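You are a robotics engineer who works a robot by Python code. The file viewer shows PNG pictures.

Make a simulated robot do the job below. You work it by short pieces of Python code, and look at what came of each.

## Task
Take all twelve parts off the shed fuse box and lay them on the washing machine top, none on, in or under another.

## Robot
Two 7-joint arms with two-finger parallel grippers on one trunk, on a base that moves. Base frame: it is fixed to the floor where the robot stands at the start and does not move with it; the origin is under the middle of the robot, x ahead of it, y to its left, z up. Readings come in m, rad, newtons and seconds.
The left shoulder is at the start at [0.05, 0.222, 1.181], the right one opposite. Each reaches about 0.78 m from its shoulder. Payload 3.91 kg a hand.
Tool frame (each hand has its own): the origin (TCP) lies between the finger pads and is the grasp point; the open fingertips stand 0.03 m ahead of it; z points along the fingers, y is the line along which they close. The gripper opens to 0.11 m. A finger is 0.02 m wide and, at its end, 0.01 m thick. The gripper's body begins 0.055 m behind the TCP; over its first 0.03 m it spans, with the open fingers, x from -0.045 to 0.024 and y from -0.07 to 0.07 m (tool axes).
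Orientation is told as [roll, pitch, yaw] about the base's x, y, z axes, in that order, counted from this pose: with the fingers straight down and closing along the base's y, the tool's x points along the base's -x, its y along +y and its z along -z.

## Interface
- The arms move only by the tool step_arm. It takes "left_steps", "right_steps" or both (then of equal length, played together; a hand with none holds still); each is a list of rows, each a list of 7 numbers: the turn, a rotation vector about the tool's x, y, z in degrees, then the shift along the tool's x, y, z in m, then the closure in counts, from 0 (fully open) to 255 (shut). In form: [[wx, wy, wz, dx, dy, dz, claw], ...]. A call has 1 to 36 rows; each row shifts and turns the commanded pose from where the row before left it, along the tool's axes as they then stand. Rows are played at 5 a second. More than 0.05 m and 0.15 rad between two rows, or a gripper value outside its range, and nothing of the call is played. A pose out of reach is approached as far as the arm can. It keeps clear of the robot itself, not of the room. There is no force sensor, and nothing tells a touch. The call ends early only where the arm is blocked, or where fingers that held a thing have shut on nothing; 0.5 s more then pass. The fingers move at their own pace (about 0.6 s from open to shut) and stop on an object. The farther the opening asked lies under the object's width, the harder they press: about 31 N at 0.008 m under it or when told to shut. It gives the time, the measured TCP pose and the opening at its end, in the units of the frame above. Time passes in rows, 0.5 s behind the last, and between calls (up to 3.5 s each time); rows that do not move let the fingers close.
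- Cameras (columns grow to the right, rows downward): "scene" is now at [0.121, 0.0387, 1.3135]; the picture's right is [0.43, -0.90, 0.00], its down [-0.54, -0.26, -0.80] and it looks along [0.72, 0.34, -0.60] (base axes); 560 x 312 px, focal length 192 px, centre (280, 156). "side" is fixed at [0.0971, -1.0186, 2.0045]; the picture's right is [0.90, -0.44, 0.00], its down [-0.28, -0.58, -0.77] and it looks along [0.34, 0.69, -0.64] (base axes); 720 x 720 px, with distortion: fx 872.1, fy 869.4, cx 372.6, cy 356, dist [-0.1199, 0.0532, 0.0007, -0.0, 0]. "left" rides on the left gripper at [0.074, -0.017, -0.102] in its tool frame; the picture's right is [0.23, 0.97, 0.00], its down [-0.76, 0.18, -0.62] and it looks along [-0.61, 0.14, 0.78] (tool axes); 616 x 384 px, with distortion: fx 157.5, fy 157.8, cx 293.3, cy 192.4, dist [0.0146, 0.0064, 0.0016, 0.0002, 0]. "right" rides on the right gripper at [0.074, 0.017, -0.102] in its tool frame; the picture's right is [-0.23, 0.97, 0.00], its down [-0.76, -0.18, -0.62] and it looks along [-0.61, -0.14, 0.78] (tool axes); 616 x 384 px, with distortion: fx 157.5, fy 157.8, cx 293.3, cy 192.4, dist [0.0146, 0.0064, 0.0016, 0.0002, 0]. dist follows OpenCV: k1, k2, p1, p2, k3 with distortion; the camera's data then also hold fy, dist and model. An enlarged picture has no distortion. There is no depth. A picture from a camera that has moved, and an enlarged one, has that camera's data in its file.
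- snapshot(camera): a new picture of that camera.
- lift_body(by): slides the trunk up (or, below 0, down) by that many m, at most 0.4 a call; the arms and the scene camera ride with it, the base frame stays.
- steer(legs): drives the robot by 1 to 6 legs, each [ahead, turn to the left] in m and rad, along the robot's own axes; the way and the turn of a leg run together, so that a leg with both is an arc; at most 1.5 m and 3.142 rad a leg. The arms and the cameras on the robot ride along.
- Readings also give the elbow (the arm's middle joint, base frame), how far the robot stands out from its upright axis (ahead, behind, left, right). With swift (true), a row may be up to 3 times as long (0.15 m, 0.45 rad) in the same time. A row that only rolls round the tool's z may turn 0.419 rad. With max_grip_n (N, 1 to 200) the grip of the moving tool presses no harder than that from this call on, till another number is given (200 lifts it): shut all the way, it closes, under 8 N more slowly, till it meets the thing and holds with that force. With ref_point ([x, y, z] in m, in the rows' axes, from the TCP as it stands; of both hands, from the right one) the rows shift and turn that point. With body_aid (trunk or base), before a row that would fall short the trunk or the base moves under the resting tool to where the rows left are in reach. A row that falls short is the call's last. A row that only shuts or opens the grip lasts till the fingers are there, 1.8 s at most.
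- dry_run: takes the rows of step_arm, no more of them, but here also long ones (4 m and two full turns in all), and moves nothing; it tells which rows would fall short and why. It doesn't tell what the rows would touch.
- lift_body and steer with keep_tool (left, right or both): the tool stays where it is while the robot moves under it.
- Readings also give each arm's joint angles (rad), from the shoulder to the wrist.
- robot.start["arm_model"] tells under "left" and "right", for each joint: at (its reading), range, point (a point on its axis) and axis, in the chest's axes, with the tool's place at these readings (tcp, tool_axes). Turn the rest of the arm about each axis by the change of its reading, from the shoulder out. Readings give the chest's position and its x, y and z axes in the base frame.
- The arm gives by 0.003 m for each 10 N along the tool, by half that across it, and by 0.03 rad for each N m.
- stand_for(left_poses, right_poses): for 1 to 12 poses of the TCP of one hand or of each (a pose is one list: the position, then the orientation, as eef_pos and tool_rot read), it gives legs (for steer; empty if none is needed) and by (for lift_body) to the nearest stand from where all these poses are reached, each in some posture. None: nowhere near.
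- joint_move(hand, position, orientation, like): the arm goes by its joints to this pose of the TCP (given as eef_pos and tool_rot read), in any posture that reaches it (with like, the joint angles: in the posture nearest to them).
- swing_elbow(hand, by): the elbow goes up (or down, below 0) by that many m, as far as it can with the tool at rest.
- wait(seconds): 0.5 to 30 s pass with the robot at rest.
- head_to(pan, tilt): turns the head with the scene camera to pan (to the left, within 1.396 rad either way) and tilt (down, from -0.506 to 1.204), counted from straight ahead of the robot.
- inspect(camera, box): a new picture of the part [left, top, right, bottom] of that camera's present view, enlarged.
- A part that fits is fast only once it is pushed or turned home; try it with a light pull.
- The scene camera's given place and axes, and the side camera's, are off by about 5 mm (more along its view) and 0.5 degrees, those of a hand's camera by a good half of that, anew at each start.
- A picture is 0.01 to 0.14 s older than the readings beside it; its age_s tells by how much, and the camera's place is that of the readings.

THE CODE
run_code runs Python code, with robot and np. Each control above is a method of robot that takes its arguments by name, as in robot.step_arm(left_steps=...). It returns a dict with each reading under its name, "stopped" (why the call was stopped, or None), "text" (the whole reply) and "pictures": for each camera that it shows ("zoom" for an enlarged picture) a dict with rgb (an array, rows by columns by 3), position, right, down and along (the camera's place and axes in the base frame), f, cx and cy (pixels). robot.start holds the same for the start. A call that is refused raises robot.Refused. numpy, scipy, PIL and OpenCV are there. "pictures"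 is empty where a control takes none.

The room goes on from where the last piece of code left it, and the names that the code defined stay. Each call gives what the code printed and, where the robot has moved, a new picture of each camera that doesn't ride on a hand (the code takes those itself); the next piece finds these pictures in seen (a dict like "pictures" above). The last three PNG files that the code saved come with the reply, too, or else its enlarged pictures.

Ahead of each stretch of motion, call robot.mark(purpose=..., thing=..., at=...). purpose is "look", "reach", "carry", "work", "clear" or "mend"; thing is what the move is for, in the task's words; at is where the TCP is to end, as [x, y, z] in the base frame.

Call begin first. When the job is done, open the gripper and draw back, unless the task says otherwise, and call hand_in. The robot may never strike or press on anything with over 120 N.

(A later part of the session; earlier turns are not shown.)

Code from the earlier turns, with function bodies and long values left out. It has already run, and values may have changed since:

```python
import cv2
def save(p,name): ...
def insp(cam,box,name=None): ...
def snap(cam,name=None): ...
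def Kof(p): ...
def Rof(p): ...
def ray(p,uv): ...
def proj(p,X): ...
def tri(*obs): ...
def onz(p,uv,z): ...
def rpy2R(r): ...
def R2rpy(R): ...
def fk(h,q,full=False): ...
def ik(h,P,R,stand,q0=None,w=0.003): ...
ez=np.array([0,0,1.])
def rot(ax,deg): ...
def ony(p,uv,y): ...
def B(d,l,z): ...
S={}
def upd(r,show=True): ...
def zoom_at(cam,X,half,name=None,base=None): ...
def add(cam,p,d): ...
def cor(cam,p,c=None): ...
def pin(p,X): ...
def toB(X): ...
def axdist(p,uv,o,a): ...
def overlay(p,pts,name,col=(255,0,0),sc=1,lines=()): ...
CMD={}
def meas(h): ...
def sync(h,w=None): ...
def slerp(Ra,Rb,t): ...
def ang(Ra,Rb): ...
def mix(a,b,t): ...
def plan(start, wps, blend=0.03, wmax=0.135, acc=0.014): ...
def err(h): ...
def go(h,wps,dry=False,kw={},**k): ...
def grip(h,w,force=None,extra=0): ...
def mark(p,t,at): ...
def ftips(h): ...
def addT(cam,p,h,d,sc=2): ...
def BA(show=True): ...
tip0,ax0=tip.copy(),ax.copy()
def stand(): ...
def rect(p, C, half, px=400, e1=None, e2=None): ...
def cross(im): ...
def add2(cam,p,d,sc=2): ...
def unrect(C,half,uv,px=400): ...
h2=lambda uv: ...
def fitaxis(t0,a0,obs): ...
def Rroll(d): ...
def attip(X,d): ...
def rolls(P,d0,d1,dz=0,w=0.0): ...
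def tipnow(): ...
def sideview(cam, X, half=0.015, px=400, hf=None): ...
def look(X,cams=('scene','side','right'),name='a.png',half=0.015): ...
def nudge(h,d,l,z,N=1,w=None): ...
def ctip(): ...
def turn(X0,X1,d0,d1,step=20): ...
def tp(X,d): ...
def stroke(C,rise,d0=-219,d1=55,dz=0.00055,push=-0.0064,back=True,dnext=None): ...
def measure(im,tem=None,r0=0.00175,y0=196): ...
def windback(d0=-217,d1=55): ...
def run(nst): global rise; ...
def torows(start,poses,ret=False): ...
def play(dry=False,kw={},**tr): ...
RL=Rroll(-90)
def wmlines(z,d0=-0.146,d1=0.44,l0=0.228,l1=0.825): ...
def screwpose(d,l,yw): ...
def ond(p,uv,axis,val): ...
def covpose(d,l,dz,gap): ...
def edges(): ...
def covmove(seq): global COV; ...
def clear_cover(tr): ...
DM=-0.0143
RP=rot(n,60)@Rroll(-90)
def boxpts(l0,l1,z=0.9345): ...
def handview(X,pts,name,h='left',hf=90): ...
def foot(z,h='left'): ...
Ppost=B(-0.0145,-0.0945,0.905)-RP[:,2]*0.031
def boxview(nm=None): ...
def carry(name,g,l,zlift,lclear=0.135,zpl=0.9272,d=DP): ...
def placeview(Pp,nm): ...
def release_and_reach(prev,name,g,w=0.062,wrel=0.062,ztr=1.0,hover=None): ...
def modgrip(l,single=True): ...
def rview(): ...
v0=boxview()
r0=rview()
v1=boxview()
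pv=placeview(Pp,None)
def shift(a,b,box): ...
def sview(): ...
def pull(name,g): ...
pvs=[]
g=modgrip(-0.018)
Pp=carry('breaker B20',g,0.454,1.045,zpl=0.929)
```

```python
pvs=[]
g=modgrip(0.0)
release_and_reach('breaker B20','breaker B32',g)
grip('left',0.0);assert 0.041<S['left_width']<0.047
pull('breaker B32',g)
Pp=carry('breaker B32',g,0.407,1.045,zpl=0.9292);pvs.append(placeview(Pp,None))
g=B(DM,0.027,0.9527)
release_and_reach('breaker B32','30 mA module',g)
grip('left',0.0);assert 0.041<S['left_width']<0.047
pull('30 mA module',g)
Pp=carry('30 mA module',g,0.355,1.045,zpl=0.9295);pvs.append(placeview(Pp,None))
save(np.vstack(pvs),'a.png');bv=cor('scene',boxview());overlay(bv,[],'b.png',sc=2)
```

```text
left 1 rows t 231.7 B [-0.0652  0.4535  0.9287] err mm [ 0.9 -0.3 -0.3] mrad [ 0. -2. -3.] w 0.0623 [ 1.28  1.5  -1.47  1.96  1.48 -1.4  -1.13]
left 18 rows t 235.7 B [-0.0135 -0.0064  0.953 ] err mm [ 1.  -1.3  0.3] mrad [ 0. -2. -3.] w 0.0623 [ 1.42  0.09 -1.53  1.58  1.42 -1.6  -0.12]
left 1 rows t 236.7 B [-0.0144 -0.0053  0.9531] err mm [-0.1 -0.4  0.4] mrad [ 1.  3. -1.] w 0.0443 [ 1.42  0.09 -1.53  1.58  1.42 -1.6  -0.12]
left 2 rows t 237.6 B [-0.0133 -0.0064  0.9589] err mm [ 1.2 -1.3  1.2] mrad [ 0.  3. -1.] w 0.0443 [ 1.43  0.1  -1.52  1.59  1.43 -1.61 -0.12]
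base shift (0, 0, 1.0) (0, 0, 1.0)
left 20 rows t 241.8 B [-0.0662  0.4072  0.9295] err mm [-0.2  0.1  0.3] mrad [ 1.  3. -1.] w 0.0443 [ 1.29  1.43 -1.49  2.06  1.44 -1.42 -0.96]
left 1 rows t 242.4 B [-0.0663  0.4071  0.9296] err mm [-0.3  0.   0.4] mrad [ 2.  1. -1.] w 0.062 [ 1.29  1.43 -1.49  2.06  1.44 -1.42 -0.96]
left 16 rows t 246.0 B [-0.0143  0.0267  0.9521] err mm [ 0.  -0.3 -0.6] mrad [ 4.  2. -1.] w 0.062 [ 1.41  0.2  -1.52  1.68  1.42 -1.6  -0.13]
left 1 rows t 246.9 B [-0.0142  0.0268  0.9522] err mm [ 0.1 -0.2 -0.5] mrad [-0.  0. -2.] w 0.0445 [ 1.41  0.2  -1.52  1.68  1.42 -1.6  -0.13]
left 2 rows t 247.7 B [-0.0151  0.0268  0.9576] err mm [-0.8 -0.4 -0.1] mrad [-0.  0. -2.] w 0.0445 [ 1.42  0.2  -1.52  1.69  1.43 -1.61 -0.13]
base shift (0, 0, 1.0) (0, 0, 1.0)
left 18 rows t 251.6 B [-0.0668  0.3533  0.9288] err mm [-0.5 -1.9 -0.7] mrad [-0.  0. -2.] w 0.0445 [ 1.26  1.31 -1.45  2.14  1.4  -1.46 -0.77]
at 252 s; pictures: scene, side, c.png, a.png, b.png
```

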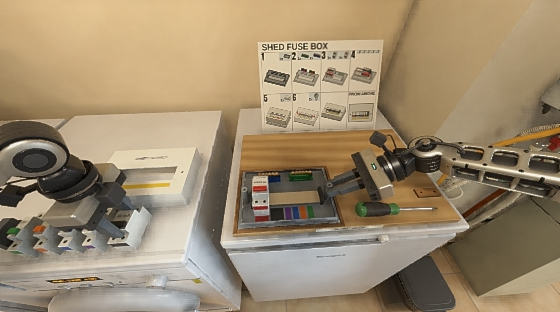

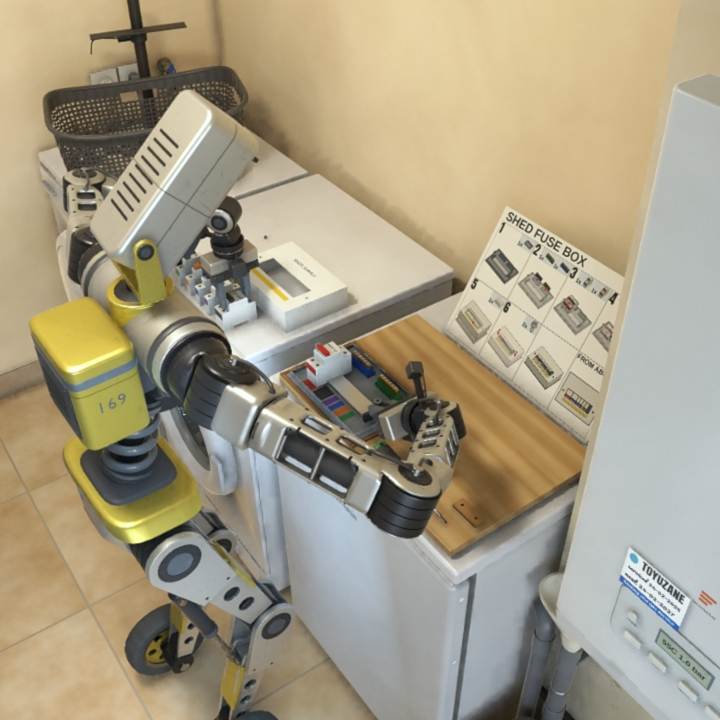

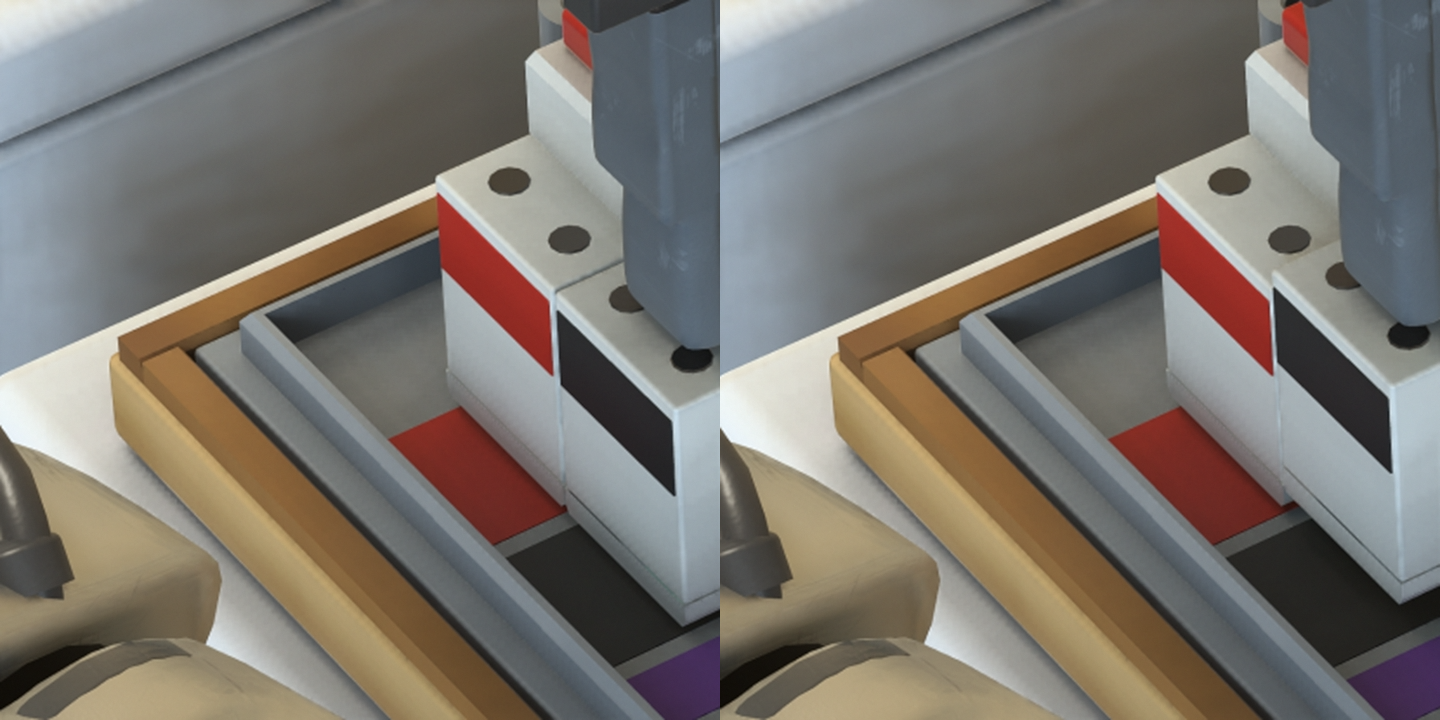

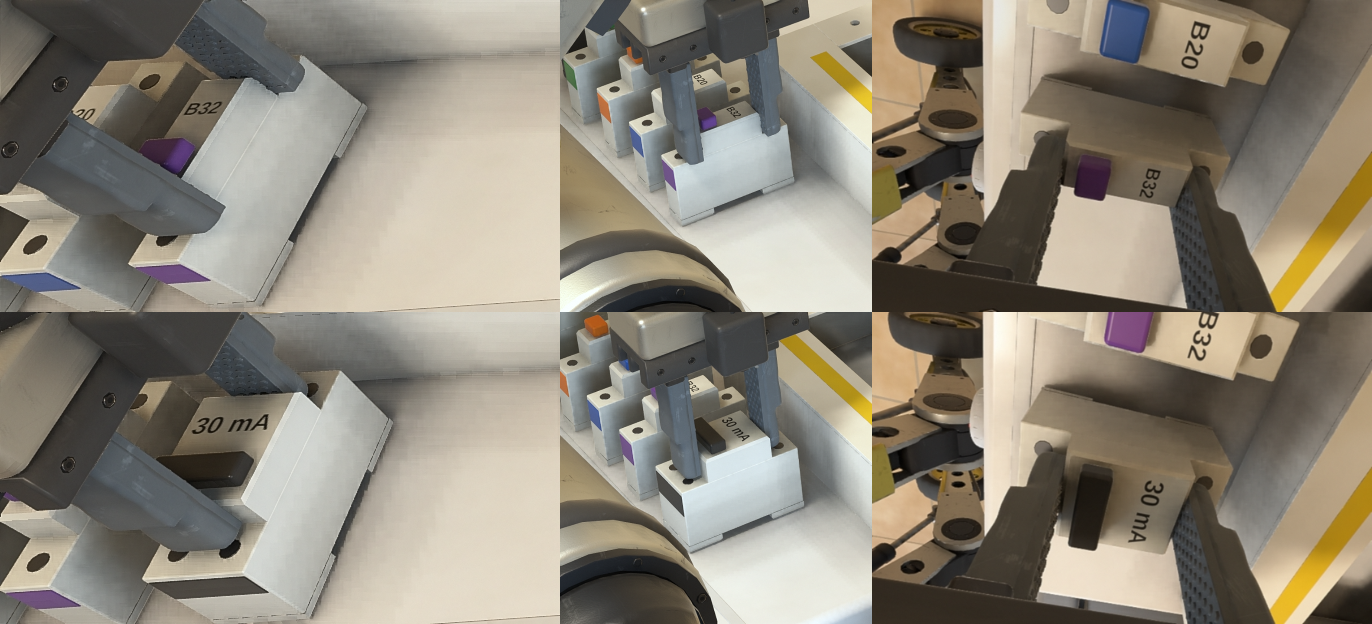

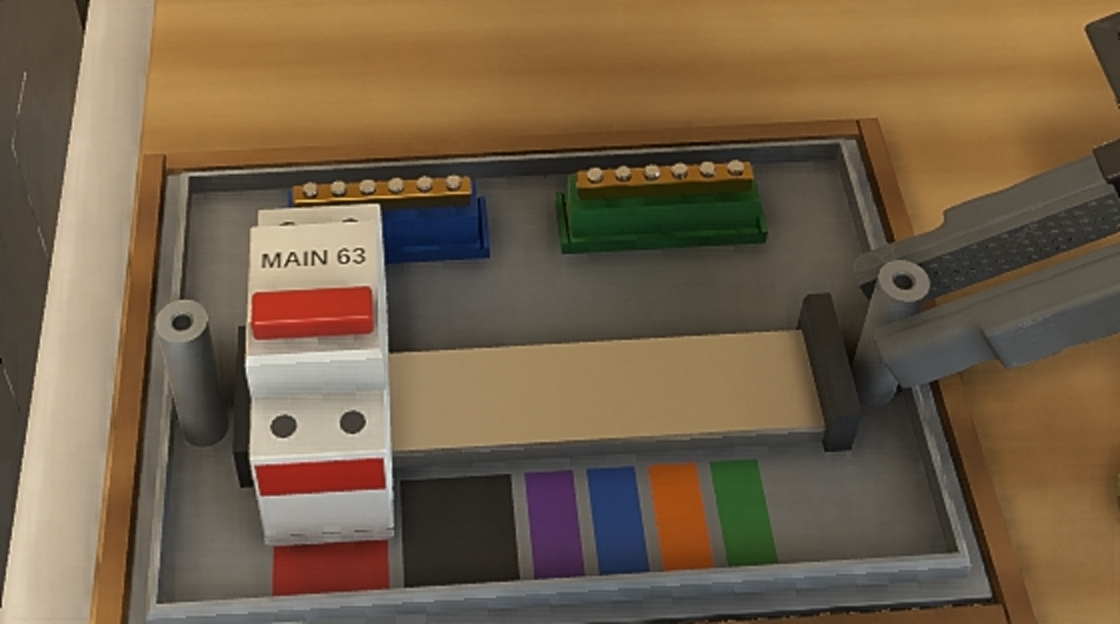

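```python
g=B(DM,0.063,0.9527)
release_and_reach('30 mA module','main switch',g)
grip('left',0.0);assert 0.041<S['left_width']<0.047
pull('main switch',g)
Pp=carry('main switch',g,0.29,1.024,lclear=0.14,zpl=0.9293);placeview(Pp,'c.png')
g=B(0.0527,0.045,0.909)
release_and_reach('main switch','blue terminal bar',g,w=0.03,ztr=0.985,hover=0.035)
p=cor('left',zoom_at('left',B(0.0527,0.045,0.885),80));lv=p
overlay(p,[B(0.0527,0.0225+0.009*i,0.895) for i in range(6)],'a.png',sc=2,lines=foot(0.877))
zs=cor('side',zoom_at('side',B(0.0527,0.0,0.885),40));overlay(zs,[B(0.0527,s*(0.0225+0.009*i),0.895) for i in range(6) for s in(1,-1)]+[B(0.0465,0.015,z) for z in(0.868,0.874,0.8855)],'b.png')
```

```text
left 1 rows t 252.2 B [-0.0649  0.3542  0.9294] err mm [ 1.2 -0.6 -0.1] mrad [-0.  0. -2.] w 0.0622 [ 1.26  1.31 -1.45  2.14  1.4  -1.46 -0.77]
left 14 rows t 255.4 B [-0.0132  0.0629  0.9516] err mm [ 1.1  0.1 -1.1] mrad [ 2.  0. -2.] w 0.0622 [ 1.4   0.32 -1.52  1.78  1.42 -1.6  -0.16]
left 1 rows t 256.4 B [-0.0134  0.063   0.9517] err mm [ 0.9  0.2 -1. ] mrad [ 0. -2. -2.] w 0.0444 [ 1.4   0.32 -1.52  1.78  1.42 -1.6  -0.16]
left 2 rows t 257.2 B [-0.0143  0.0631  0.9563] err mm [-0.   0.1 -1.4] mrad [-0.  0. -2.] w 0.0444 [ 1.41  0.32 -1.51  1.78  1.42 -1.61 -0.16]
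base shift (0, 0, 1.0) (0, 0, 1.0)
left 15 rows t 260.6 B [-0.0653  0.2884  0.9289] err mm [ 0.9 -1.5 -0.4] mrad [-0.  0. -2.] w 0.0444 [ 1.26  1.13 -1.45  2.19  1.37 -1.52 -0.54]
left 1 rows t 261.2 B [-0.0656  0.2882  0.9291] err mm [ 0.7 -1.8 -0.2] mrad [ 0. -2. -2.] w 0.0626 [ 1.26  1.13 -1.45  2.2   1.36 -1.52 -0.54]
left 13 rows t 264.3 B [0.0529 0.0455 0.9432] err mm [ 0.1  0.5 -0.8] mrad [-1. -0. -1.] w 0.0308 [ 1.39  0.19 -1.48  1.42  1.39 -1.6  -0.38]
at 264 s; pictures: scene, side, c.png, a.png, b.png
```

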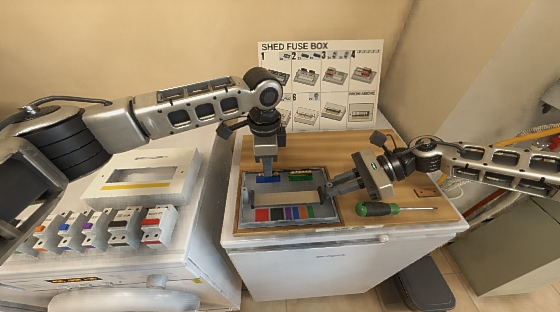

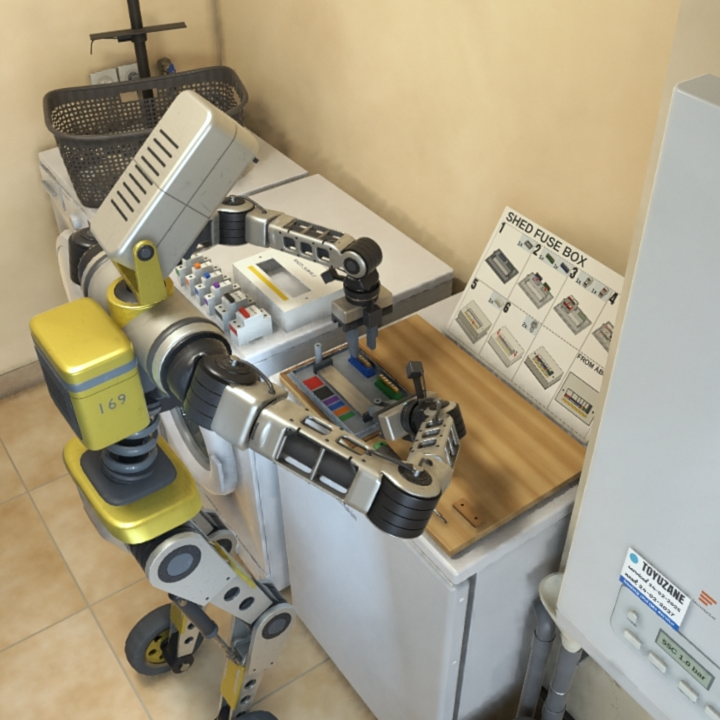

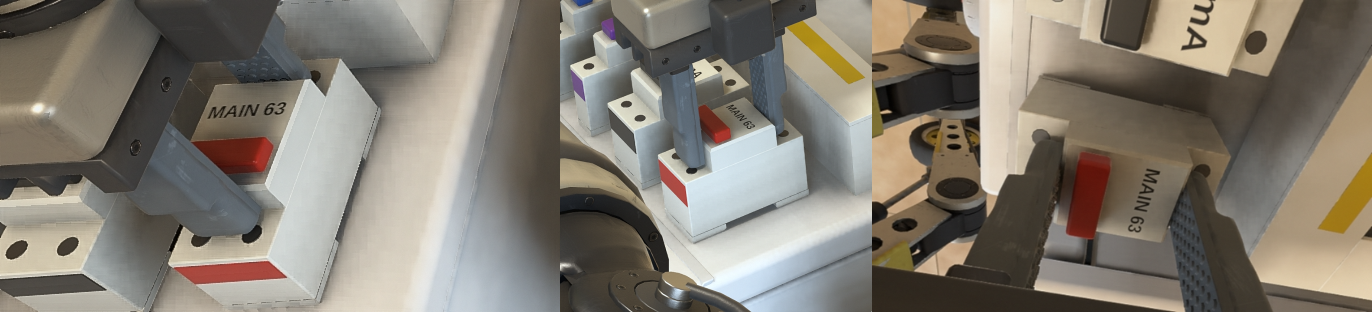

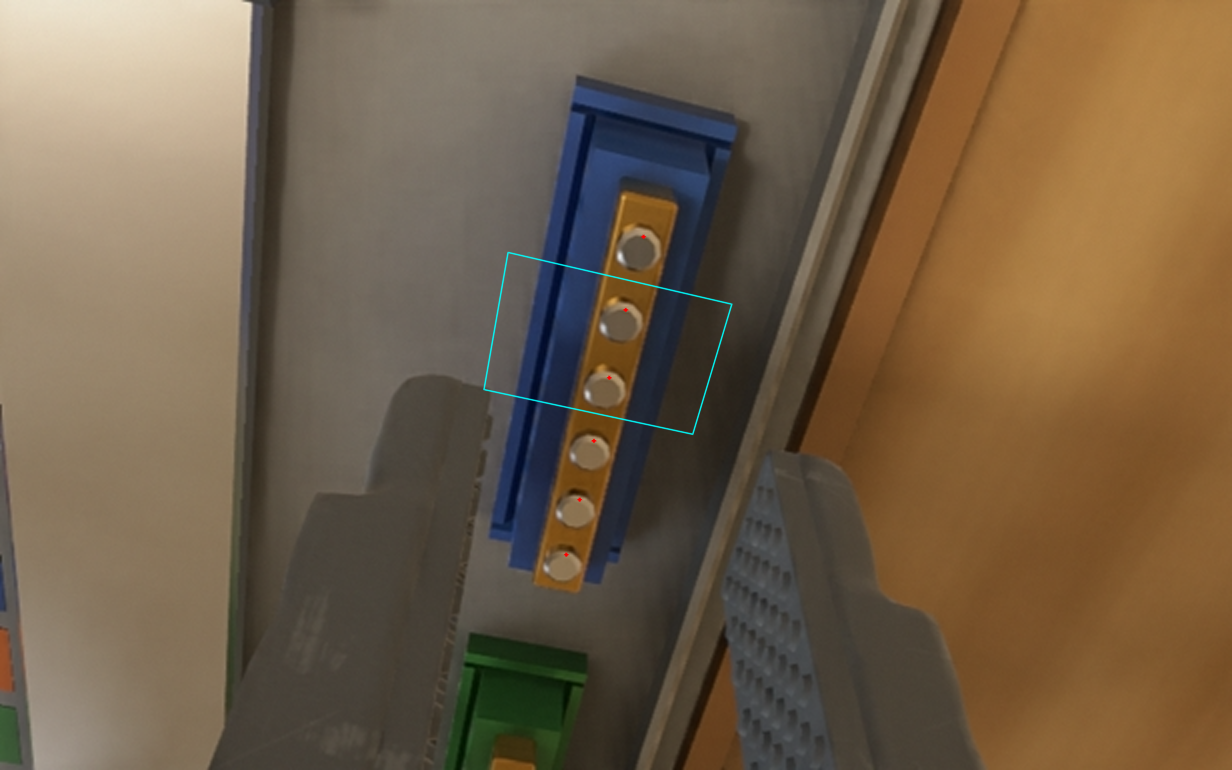

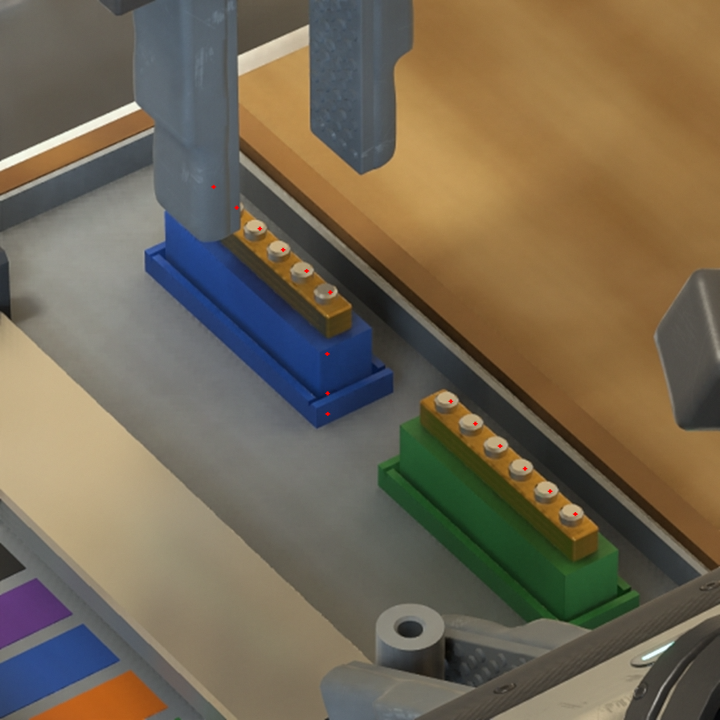

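```python
g=B(0.0521,0.0445,0.909)
go('left',[(g+ez*0.012,None,0.027,0.015),(g,None,None,0.007)])
grip('left',0.0);assert 0.010<S['left_width']<0.014
def pull2(name,g):
    s0=sview();a0=zoom_at('side',B(0.0527,0.0,0.885),40)['rgb'];mark('work',name,g+ez*0.005)
    play(left=[[g+ez*z,RL,0.0] for z in(0.002,0.005)])
    s1=sview();s2=shift(s0,s1,(200,300,400,480));print('base shift',s2)
    save(np.hstack([a0,zoom_at('side',B(0.0527,0.0,0.885),40)['rgb']]),'c.png')
    assert max(abs(s2[0]),abs(s2[1]))<=2 and s2[2]>0.95
pull2('blue terminal bar',g)
```

```text
left 4 rows t 265.3 B [0.053  0.043  0.9098] err mm [ 1.1 -1.4  0.8] mrad [-1. -1. -1.] w 0.028 [ 1.34  0.18 -1.53  1.4   1.35 -1.53 -0.39]
left 1 rows t 265.9 B [0.0517 0.0441 0.9097] err mm [-0.3 -0.5  0.7] mrad [-3. -0. -1.] w 0.013 [ 1.34  0.18 -1.53  1.4   1.35 -1.53 -0.39]
left 2 rows t 266.6 B [0.053  0.0451 0.9133] err mm [ 0.8  0.7 -0.7] mrad [-3. -1. -1.] w 0.013 [ 1.35  0.19 -1.52  1.4   1.36 -1.54 -0.39]
base shift (0, 0, 1.0)
at 267 s; pictures: scene, side, c.png
```

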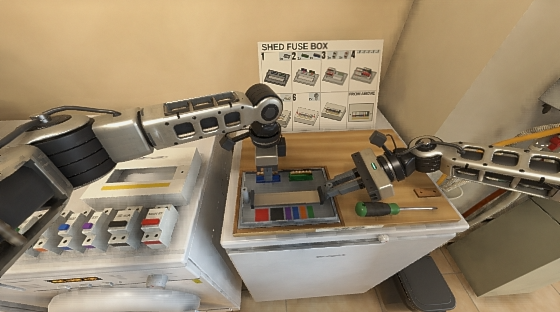

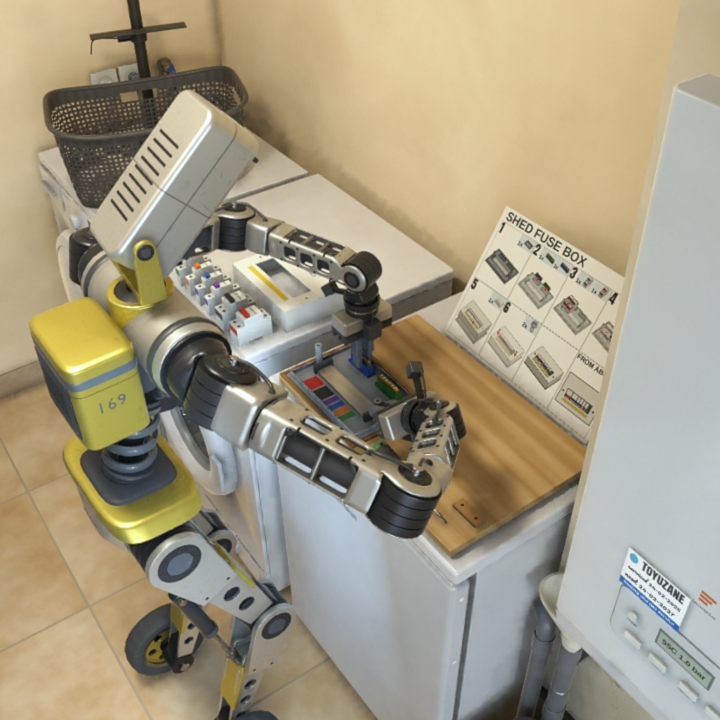

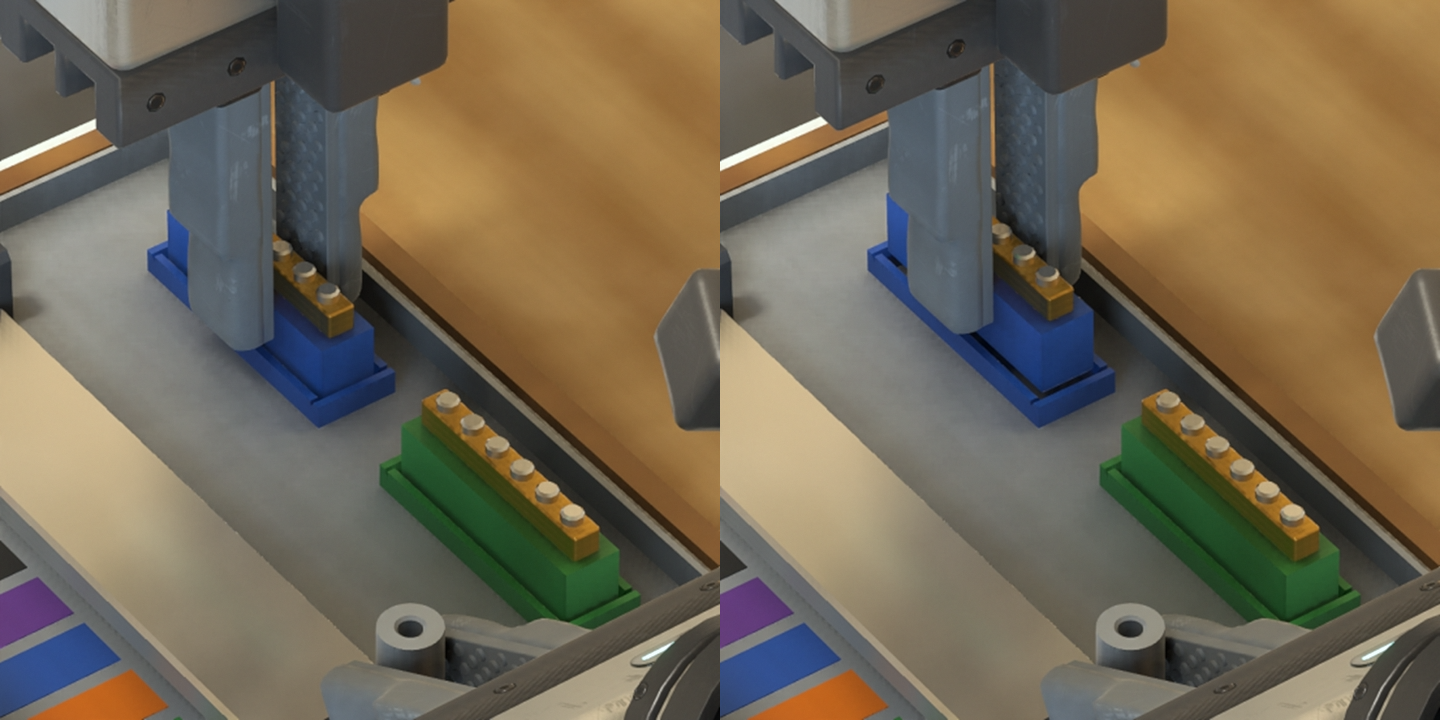

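```python
Pp=carry('blue terminal bar',g,0.555,0.985,lclear=0.2,zpl=0.8875,d=0.088)
X=Pp.copy();X[2]=0.86
zoom_at('side',X,30,'a.png');zoom_at('scene',X,35,'b.png');zoom_at('left',X,110,'c.png')
```

```text
left 22 rows t 271.3 B [0.0867 0.555  0.8885] err mm [-1.3 -0.2  1. ] mrad [ 1.  0. -1.] w 0.013 [ 1.28  0.97 -1.42  0.88  1.5  -1.4  -1.7 ]
at 271 s; pictures: scene, side, a.png, b.png, c.png
```

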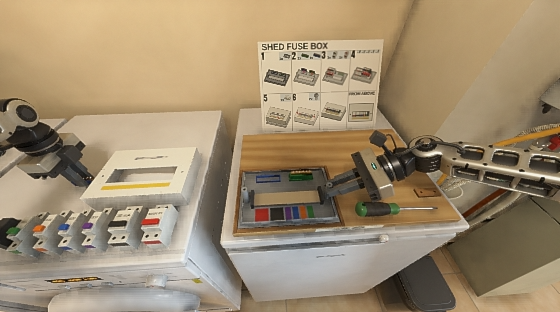

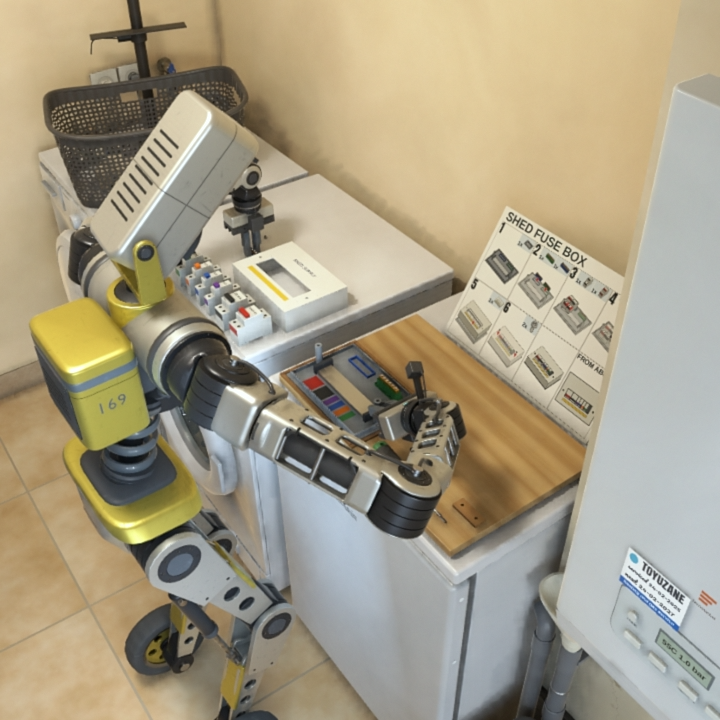

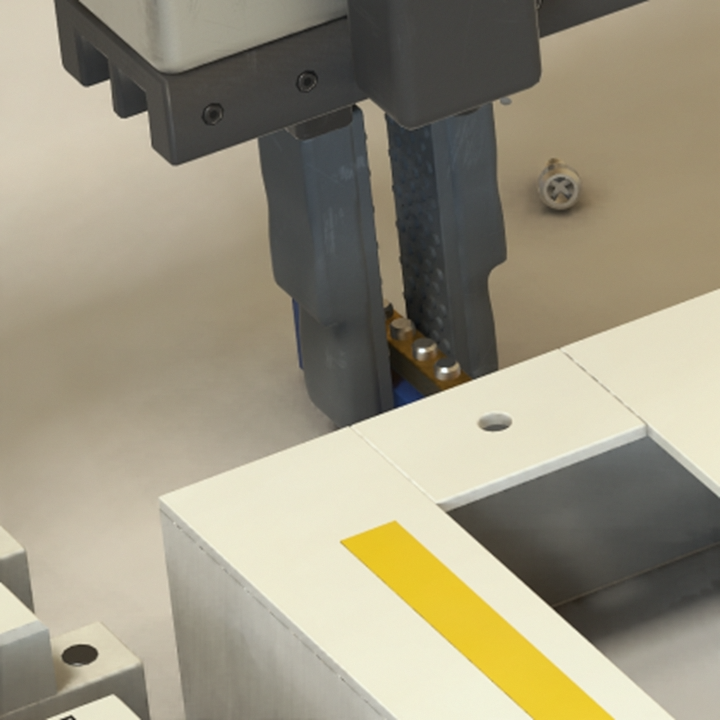

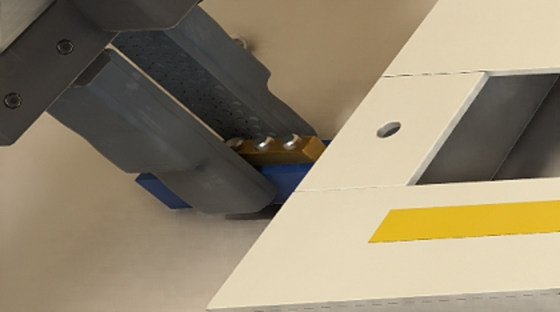

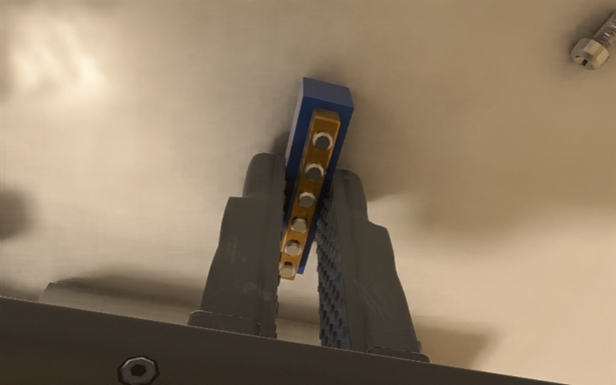

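```python
g=B(0.0521,-0.0455,0.909)
P=CMD['left'][0].copy();mark('clear','blue terminal bar',P+ez*0.09)
grip('left',0.028)
zoom_at('left',X,110,'a.png');zoom_at('scene',X,35,'b.png')
mark('reach','green terminal bar',g)
a=P.copy();a[2]=0.98;b=g.copy();b[2]=0.98
go('left',[(a,None,None,0.03),(b,None,None,0.045),(g+ez*0.02,None,None,0.02),(g,None,None,0.008)],blend=0.018)
grip('left',0.0);assert 0.010<S['left_width']<0.014
pull2('green terminal bar',g)
```

```text
left 1 rows t 271.8 B [0.0876 0.5554 0.8863] err mm [-0.5  0.3 -1.2] mrad [-1. -1. -3.] w 0.0279 [ 1.27  0.97 -1.42  0.88  1.5  -1.39 -1.7 ]
left 23 rows t 276.7 B [ 0.0516 -0.0472  0.9101] err mm [-0.2 -1.8  1.1] mrad [ 1. -1. -1.] w 0.0278 [ 1.35 -0.13 -1.54  1.09  1.35 -1.52 -0.39]
left 1 rows t 277.2 B [ 0.0514 -0.0472  0.9101] err mm [-0.4 -1.9  1.1] mrad [-1. -2. -0.] w 0.0129 [ 1.35 -0.13 -1.54  1.09  1.35 -1.52 -0.38]
left 2 rows t 278.0 B [ 0.0525 -0.0463  0.9131] err mm [ 0.5 -0.8 -0.9] mrad [-2. -1. -0.] w 0.0129 [ 1.36 -0.12 -1.54  1.09  1.36 -1.53 -0.38]
base shift (0, 0, 1.0)
at 278 s; pictures: scene, side, a.png, b.png, c.png
```

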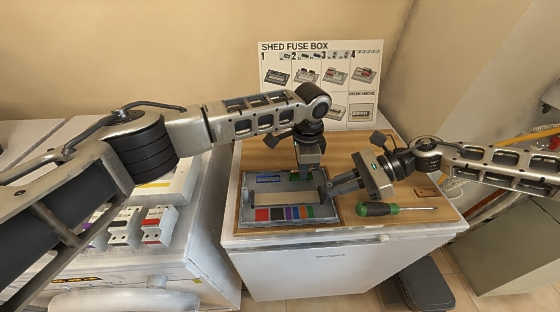

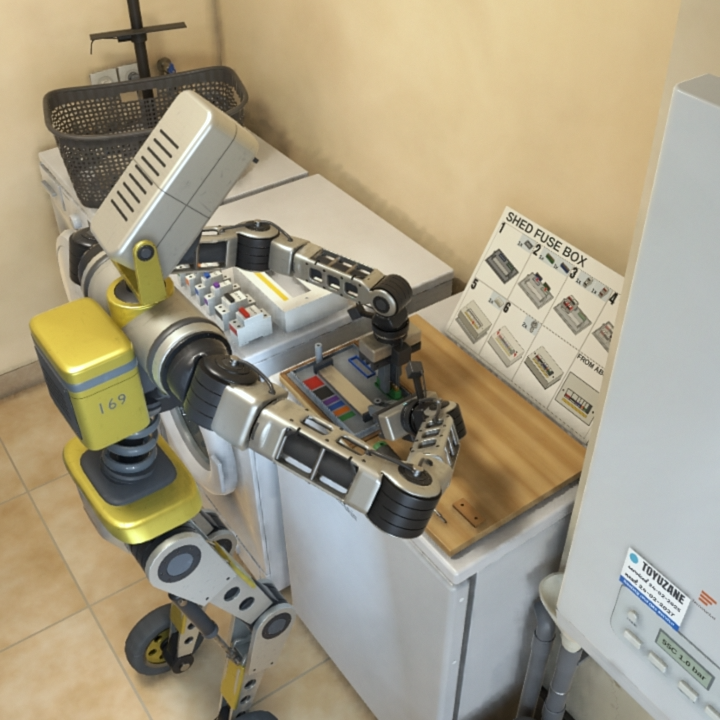

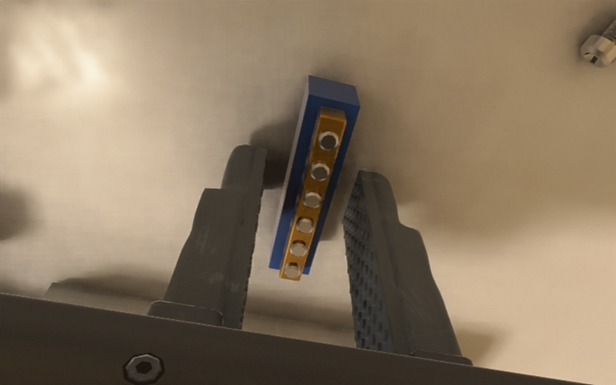

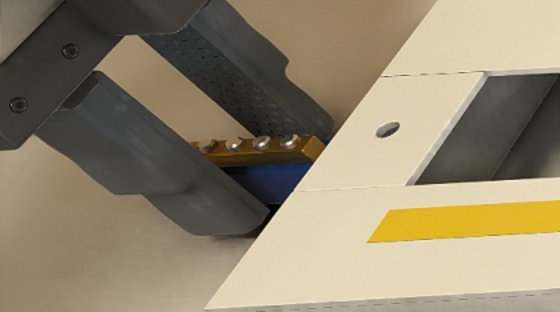

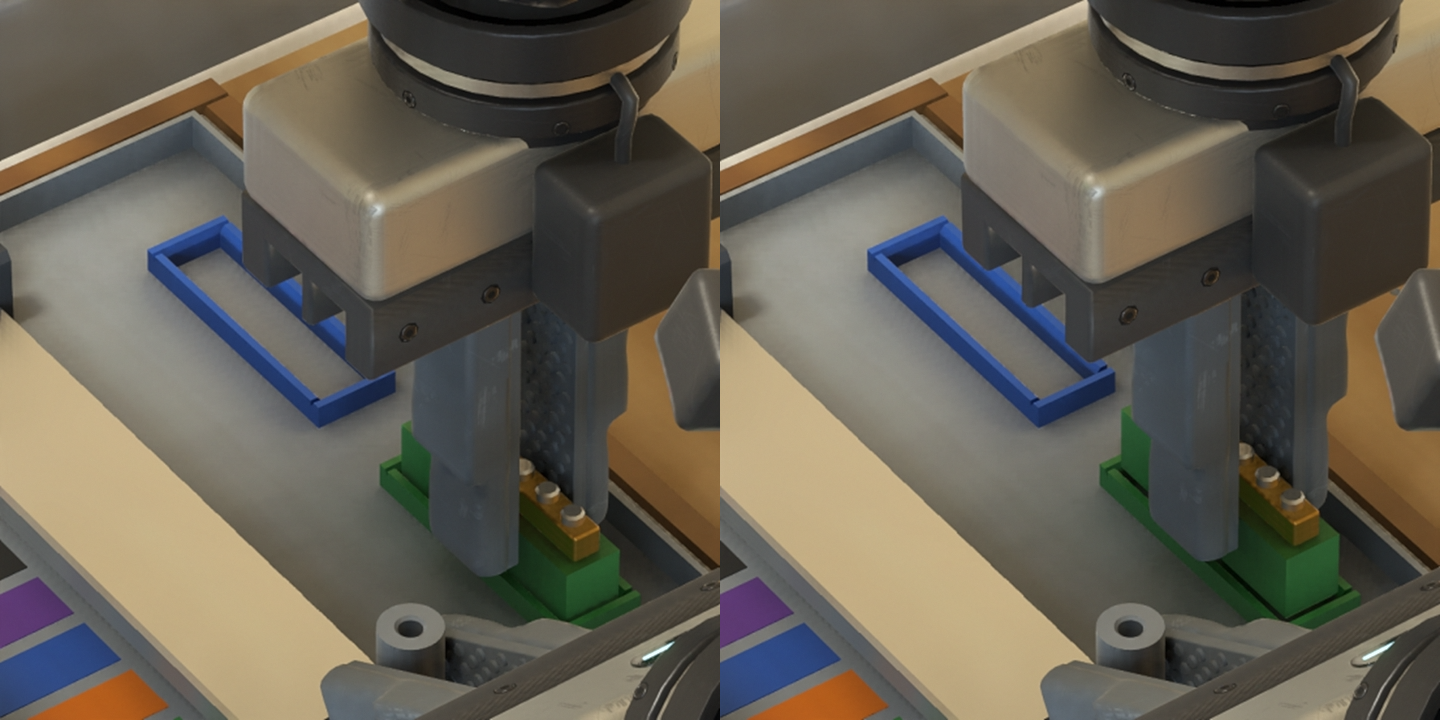

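```python
Pp=carry('green terminal bar',g,0.555,0.985,lclear=0.2,zpl=0.888,d=0.032)
X=Pp.copy();X[2]=0.86
zoom_at('side',X,40,'a.png');zoom_at('left',X,130,'c.png')
```

```text
left 24 rows t 283.1 B [0.0315 0.5538 0.8882] err mm [-0.3 -1.3  0.2] mrad [-1. -2. -0.] w 0.0129 [ 1.24  1.2  -1.46  1.23  1.52 -1.35 -1.57]
at 283 s; pictures: scene, side, a.png, c.png
```

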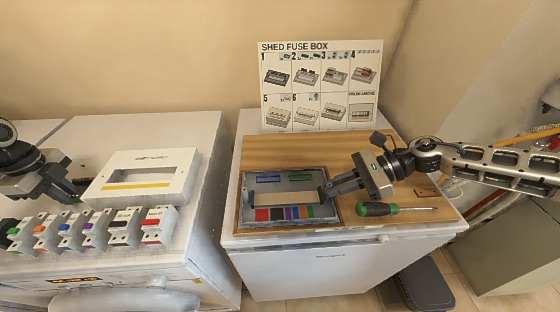

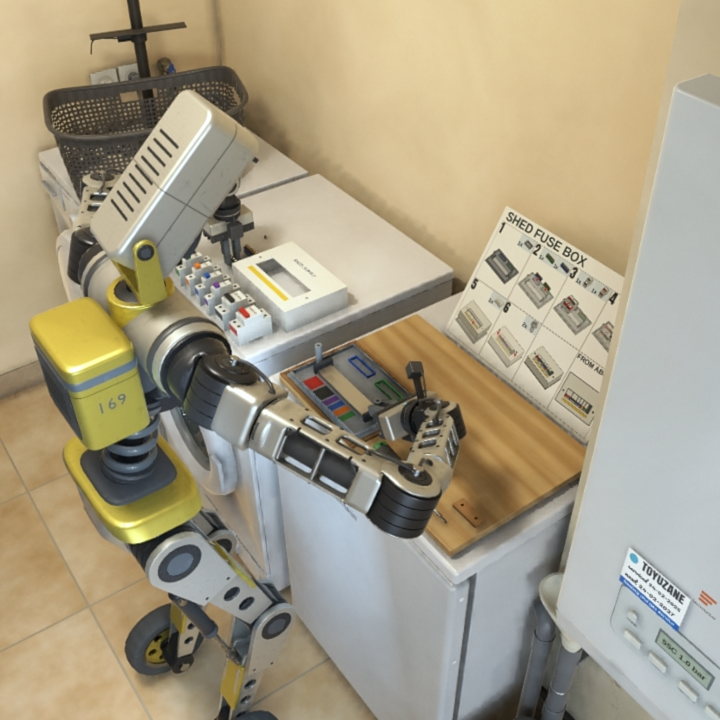

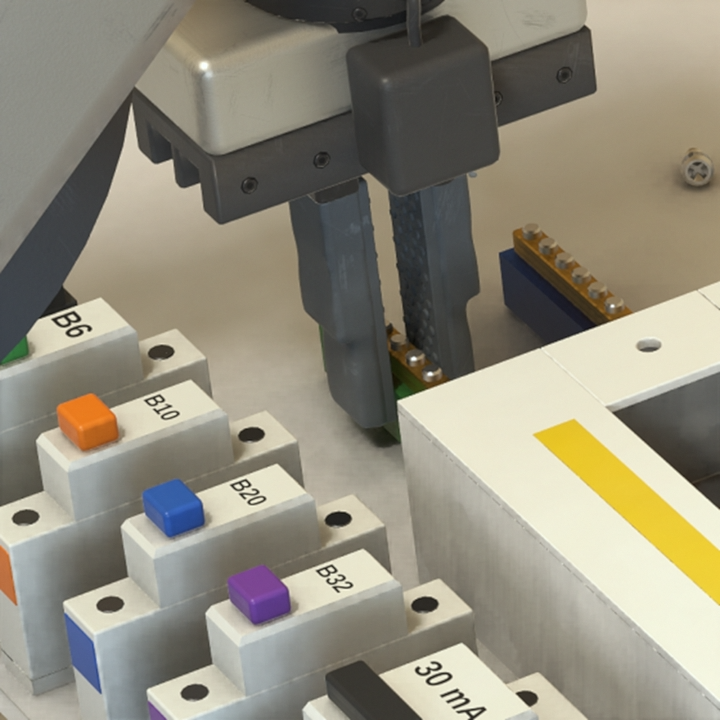

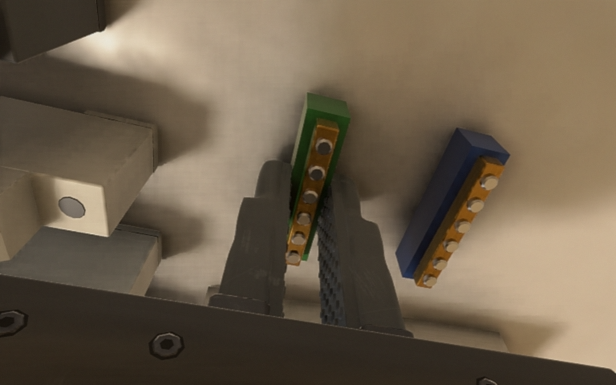

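```python
PeL=B(-0.01,0.57,1.10);PeR=B(-0.03,-0.19,1.06)
mark('clear','green terminal bar and fuse box base',PeL)
play(left=[[CMD['left'][0],RL,0.028]],right=[[Ppost,RP,0.034]])
trL=plan(CMD['left'],[(Pp+ez*0.09,None,None,0.03),(PeL,None,0.11,0.035)])
trR=plan(CMD['right'],[(Ppost-RP[:,2]*0.03+ez*0.015,None,None,0.02),(PeR,None,0.11,0.03)])
play(left=trL,right=trR)
pl_=cor('left',zoom_at('left',B(0.03,0.52,0.86),190));overlay(pl_,[],'a.png',sc=2)
zoom_at('side',B(0.03,0.45,0.87),100,'b.png')
p=cor('scene',zoom_at('scene',B(-0.02,-0.14,0.88),125));overlay(p,[tip0+ax0*s for s in np.arange(0,0.201,0.04)],'c.png',sc=2)
```

```text
left 1 rows t 283.9 B [0.0314 0.553  0.8872] err mm [-0.2 -2.1 -0.8] mrad [-1. -2. -0.] w 0.0279 [ 1.24  1.2  -1.46  1.23  1.52 -1.34 -1.57]
right 1 rows t 283.9 B [-0.0148 -0.1204  0.9198] err mm [-0.5  0.9 -0.7] mrad [-4. -1.  1.] w 0.0336 [ 1.09  1.19 -1.55  1.84 -0.69  0.77 -1.56]
left 10 rows t 286.4 B [-0.0101  0.5696  1.0988] err mm [-0.  -0.4 -1.2] mrad [ 4.  1. -0.] w 0.1101 [ 1.59  1.33 -1.22  1.37  1.49 -1.92 -1.58]
right 10 rows t 286.4 B [-0.03   -0.1898  1.0598] err mm [ 0.   0.2 -0.2] mrad [-1. -3.  3.] w 0.1095 [ 1.28  1.48 -1.35  1.95 -0.61  1.11 -1.35]
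at 286 s; pictures: scene, side, a.png, b.png, c.png
```

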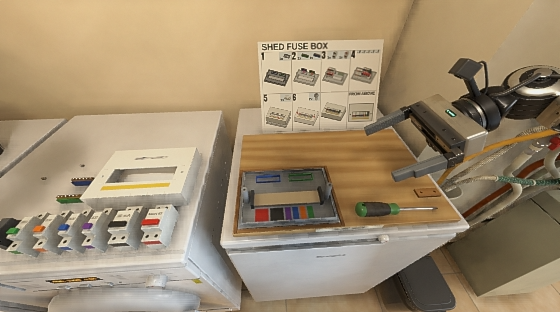

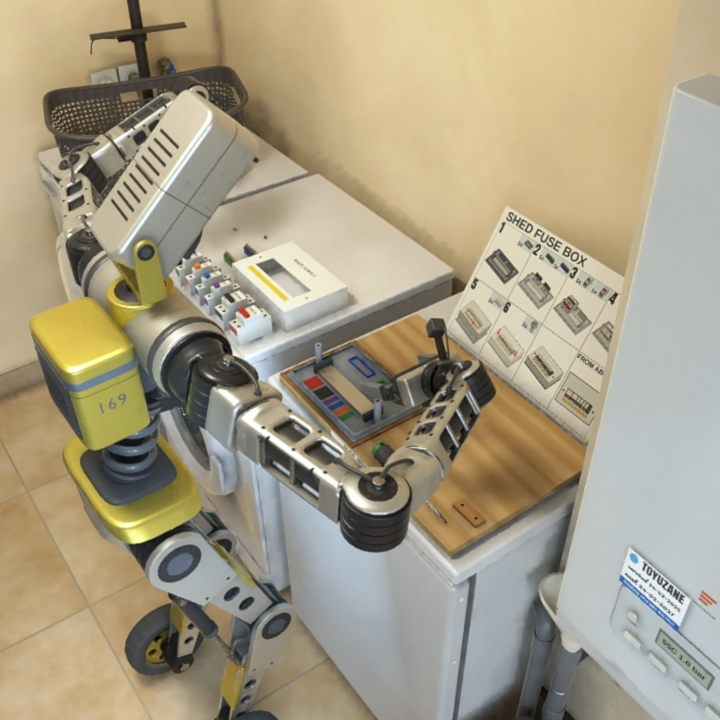

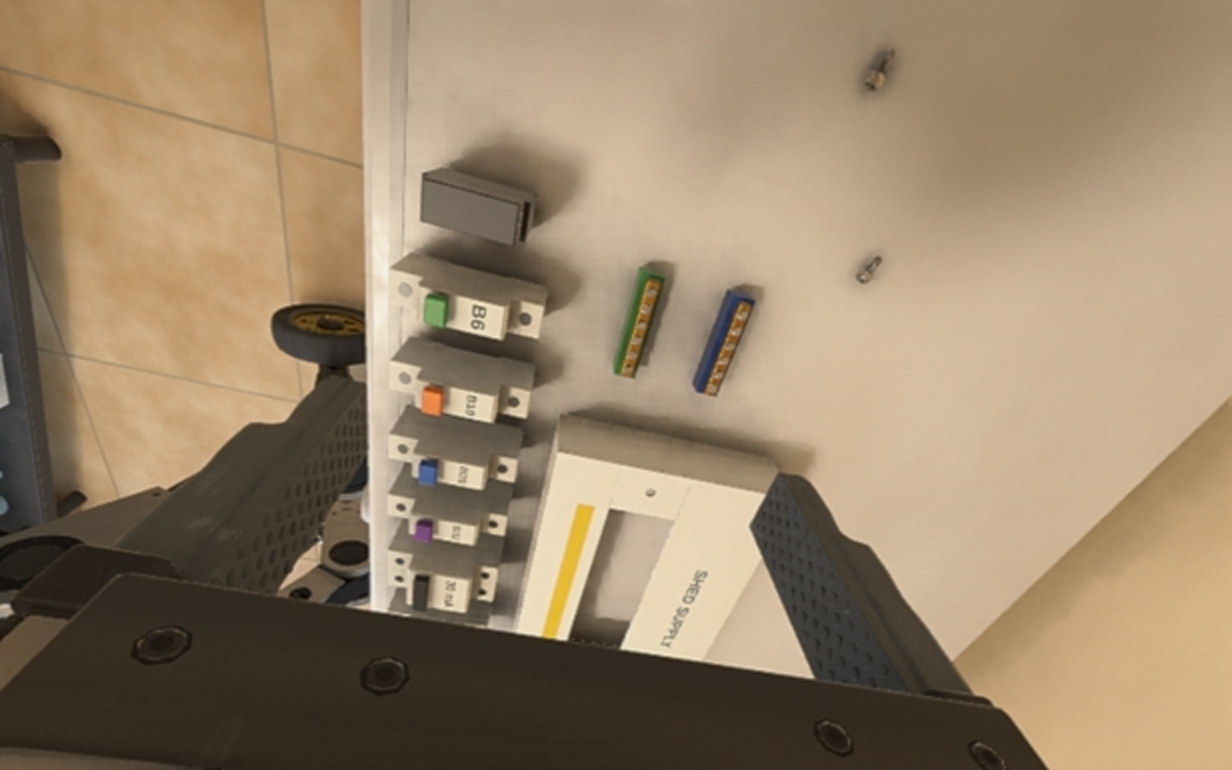

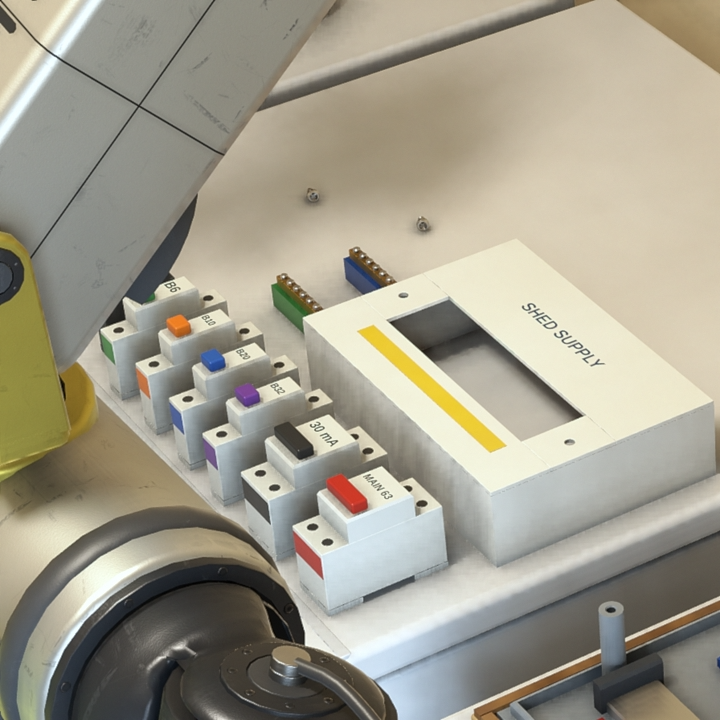

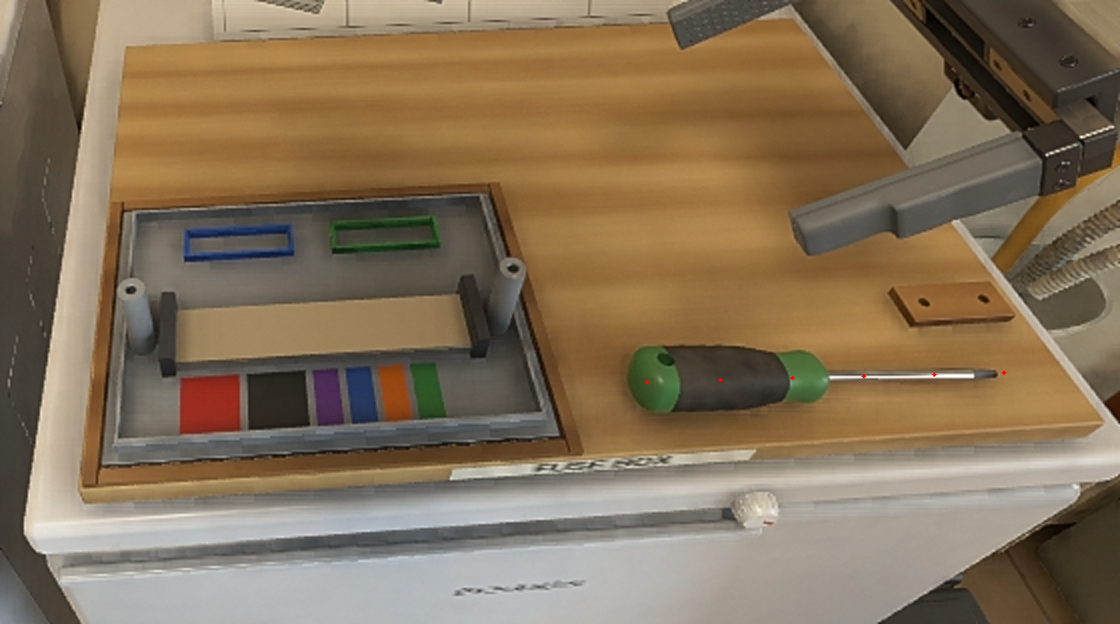

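Request:
hand_in()

```text
Handed in.
```

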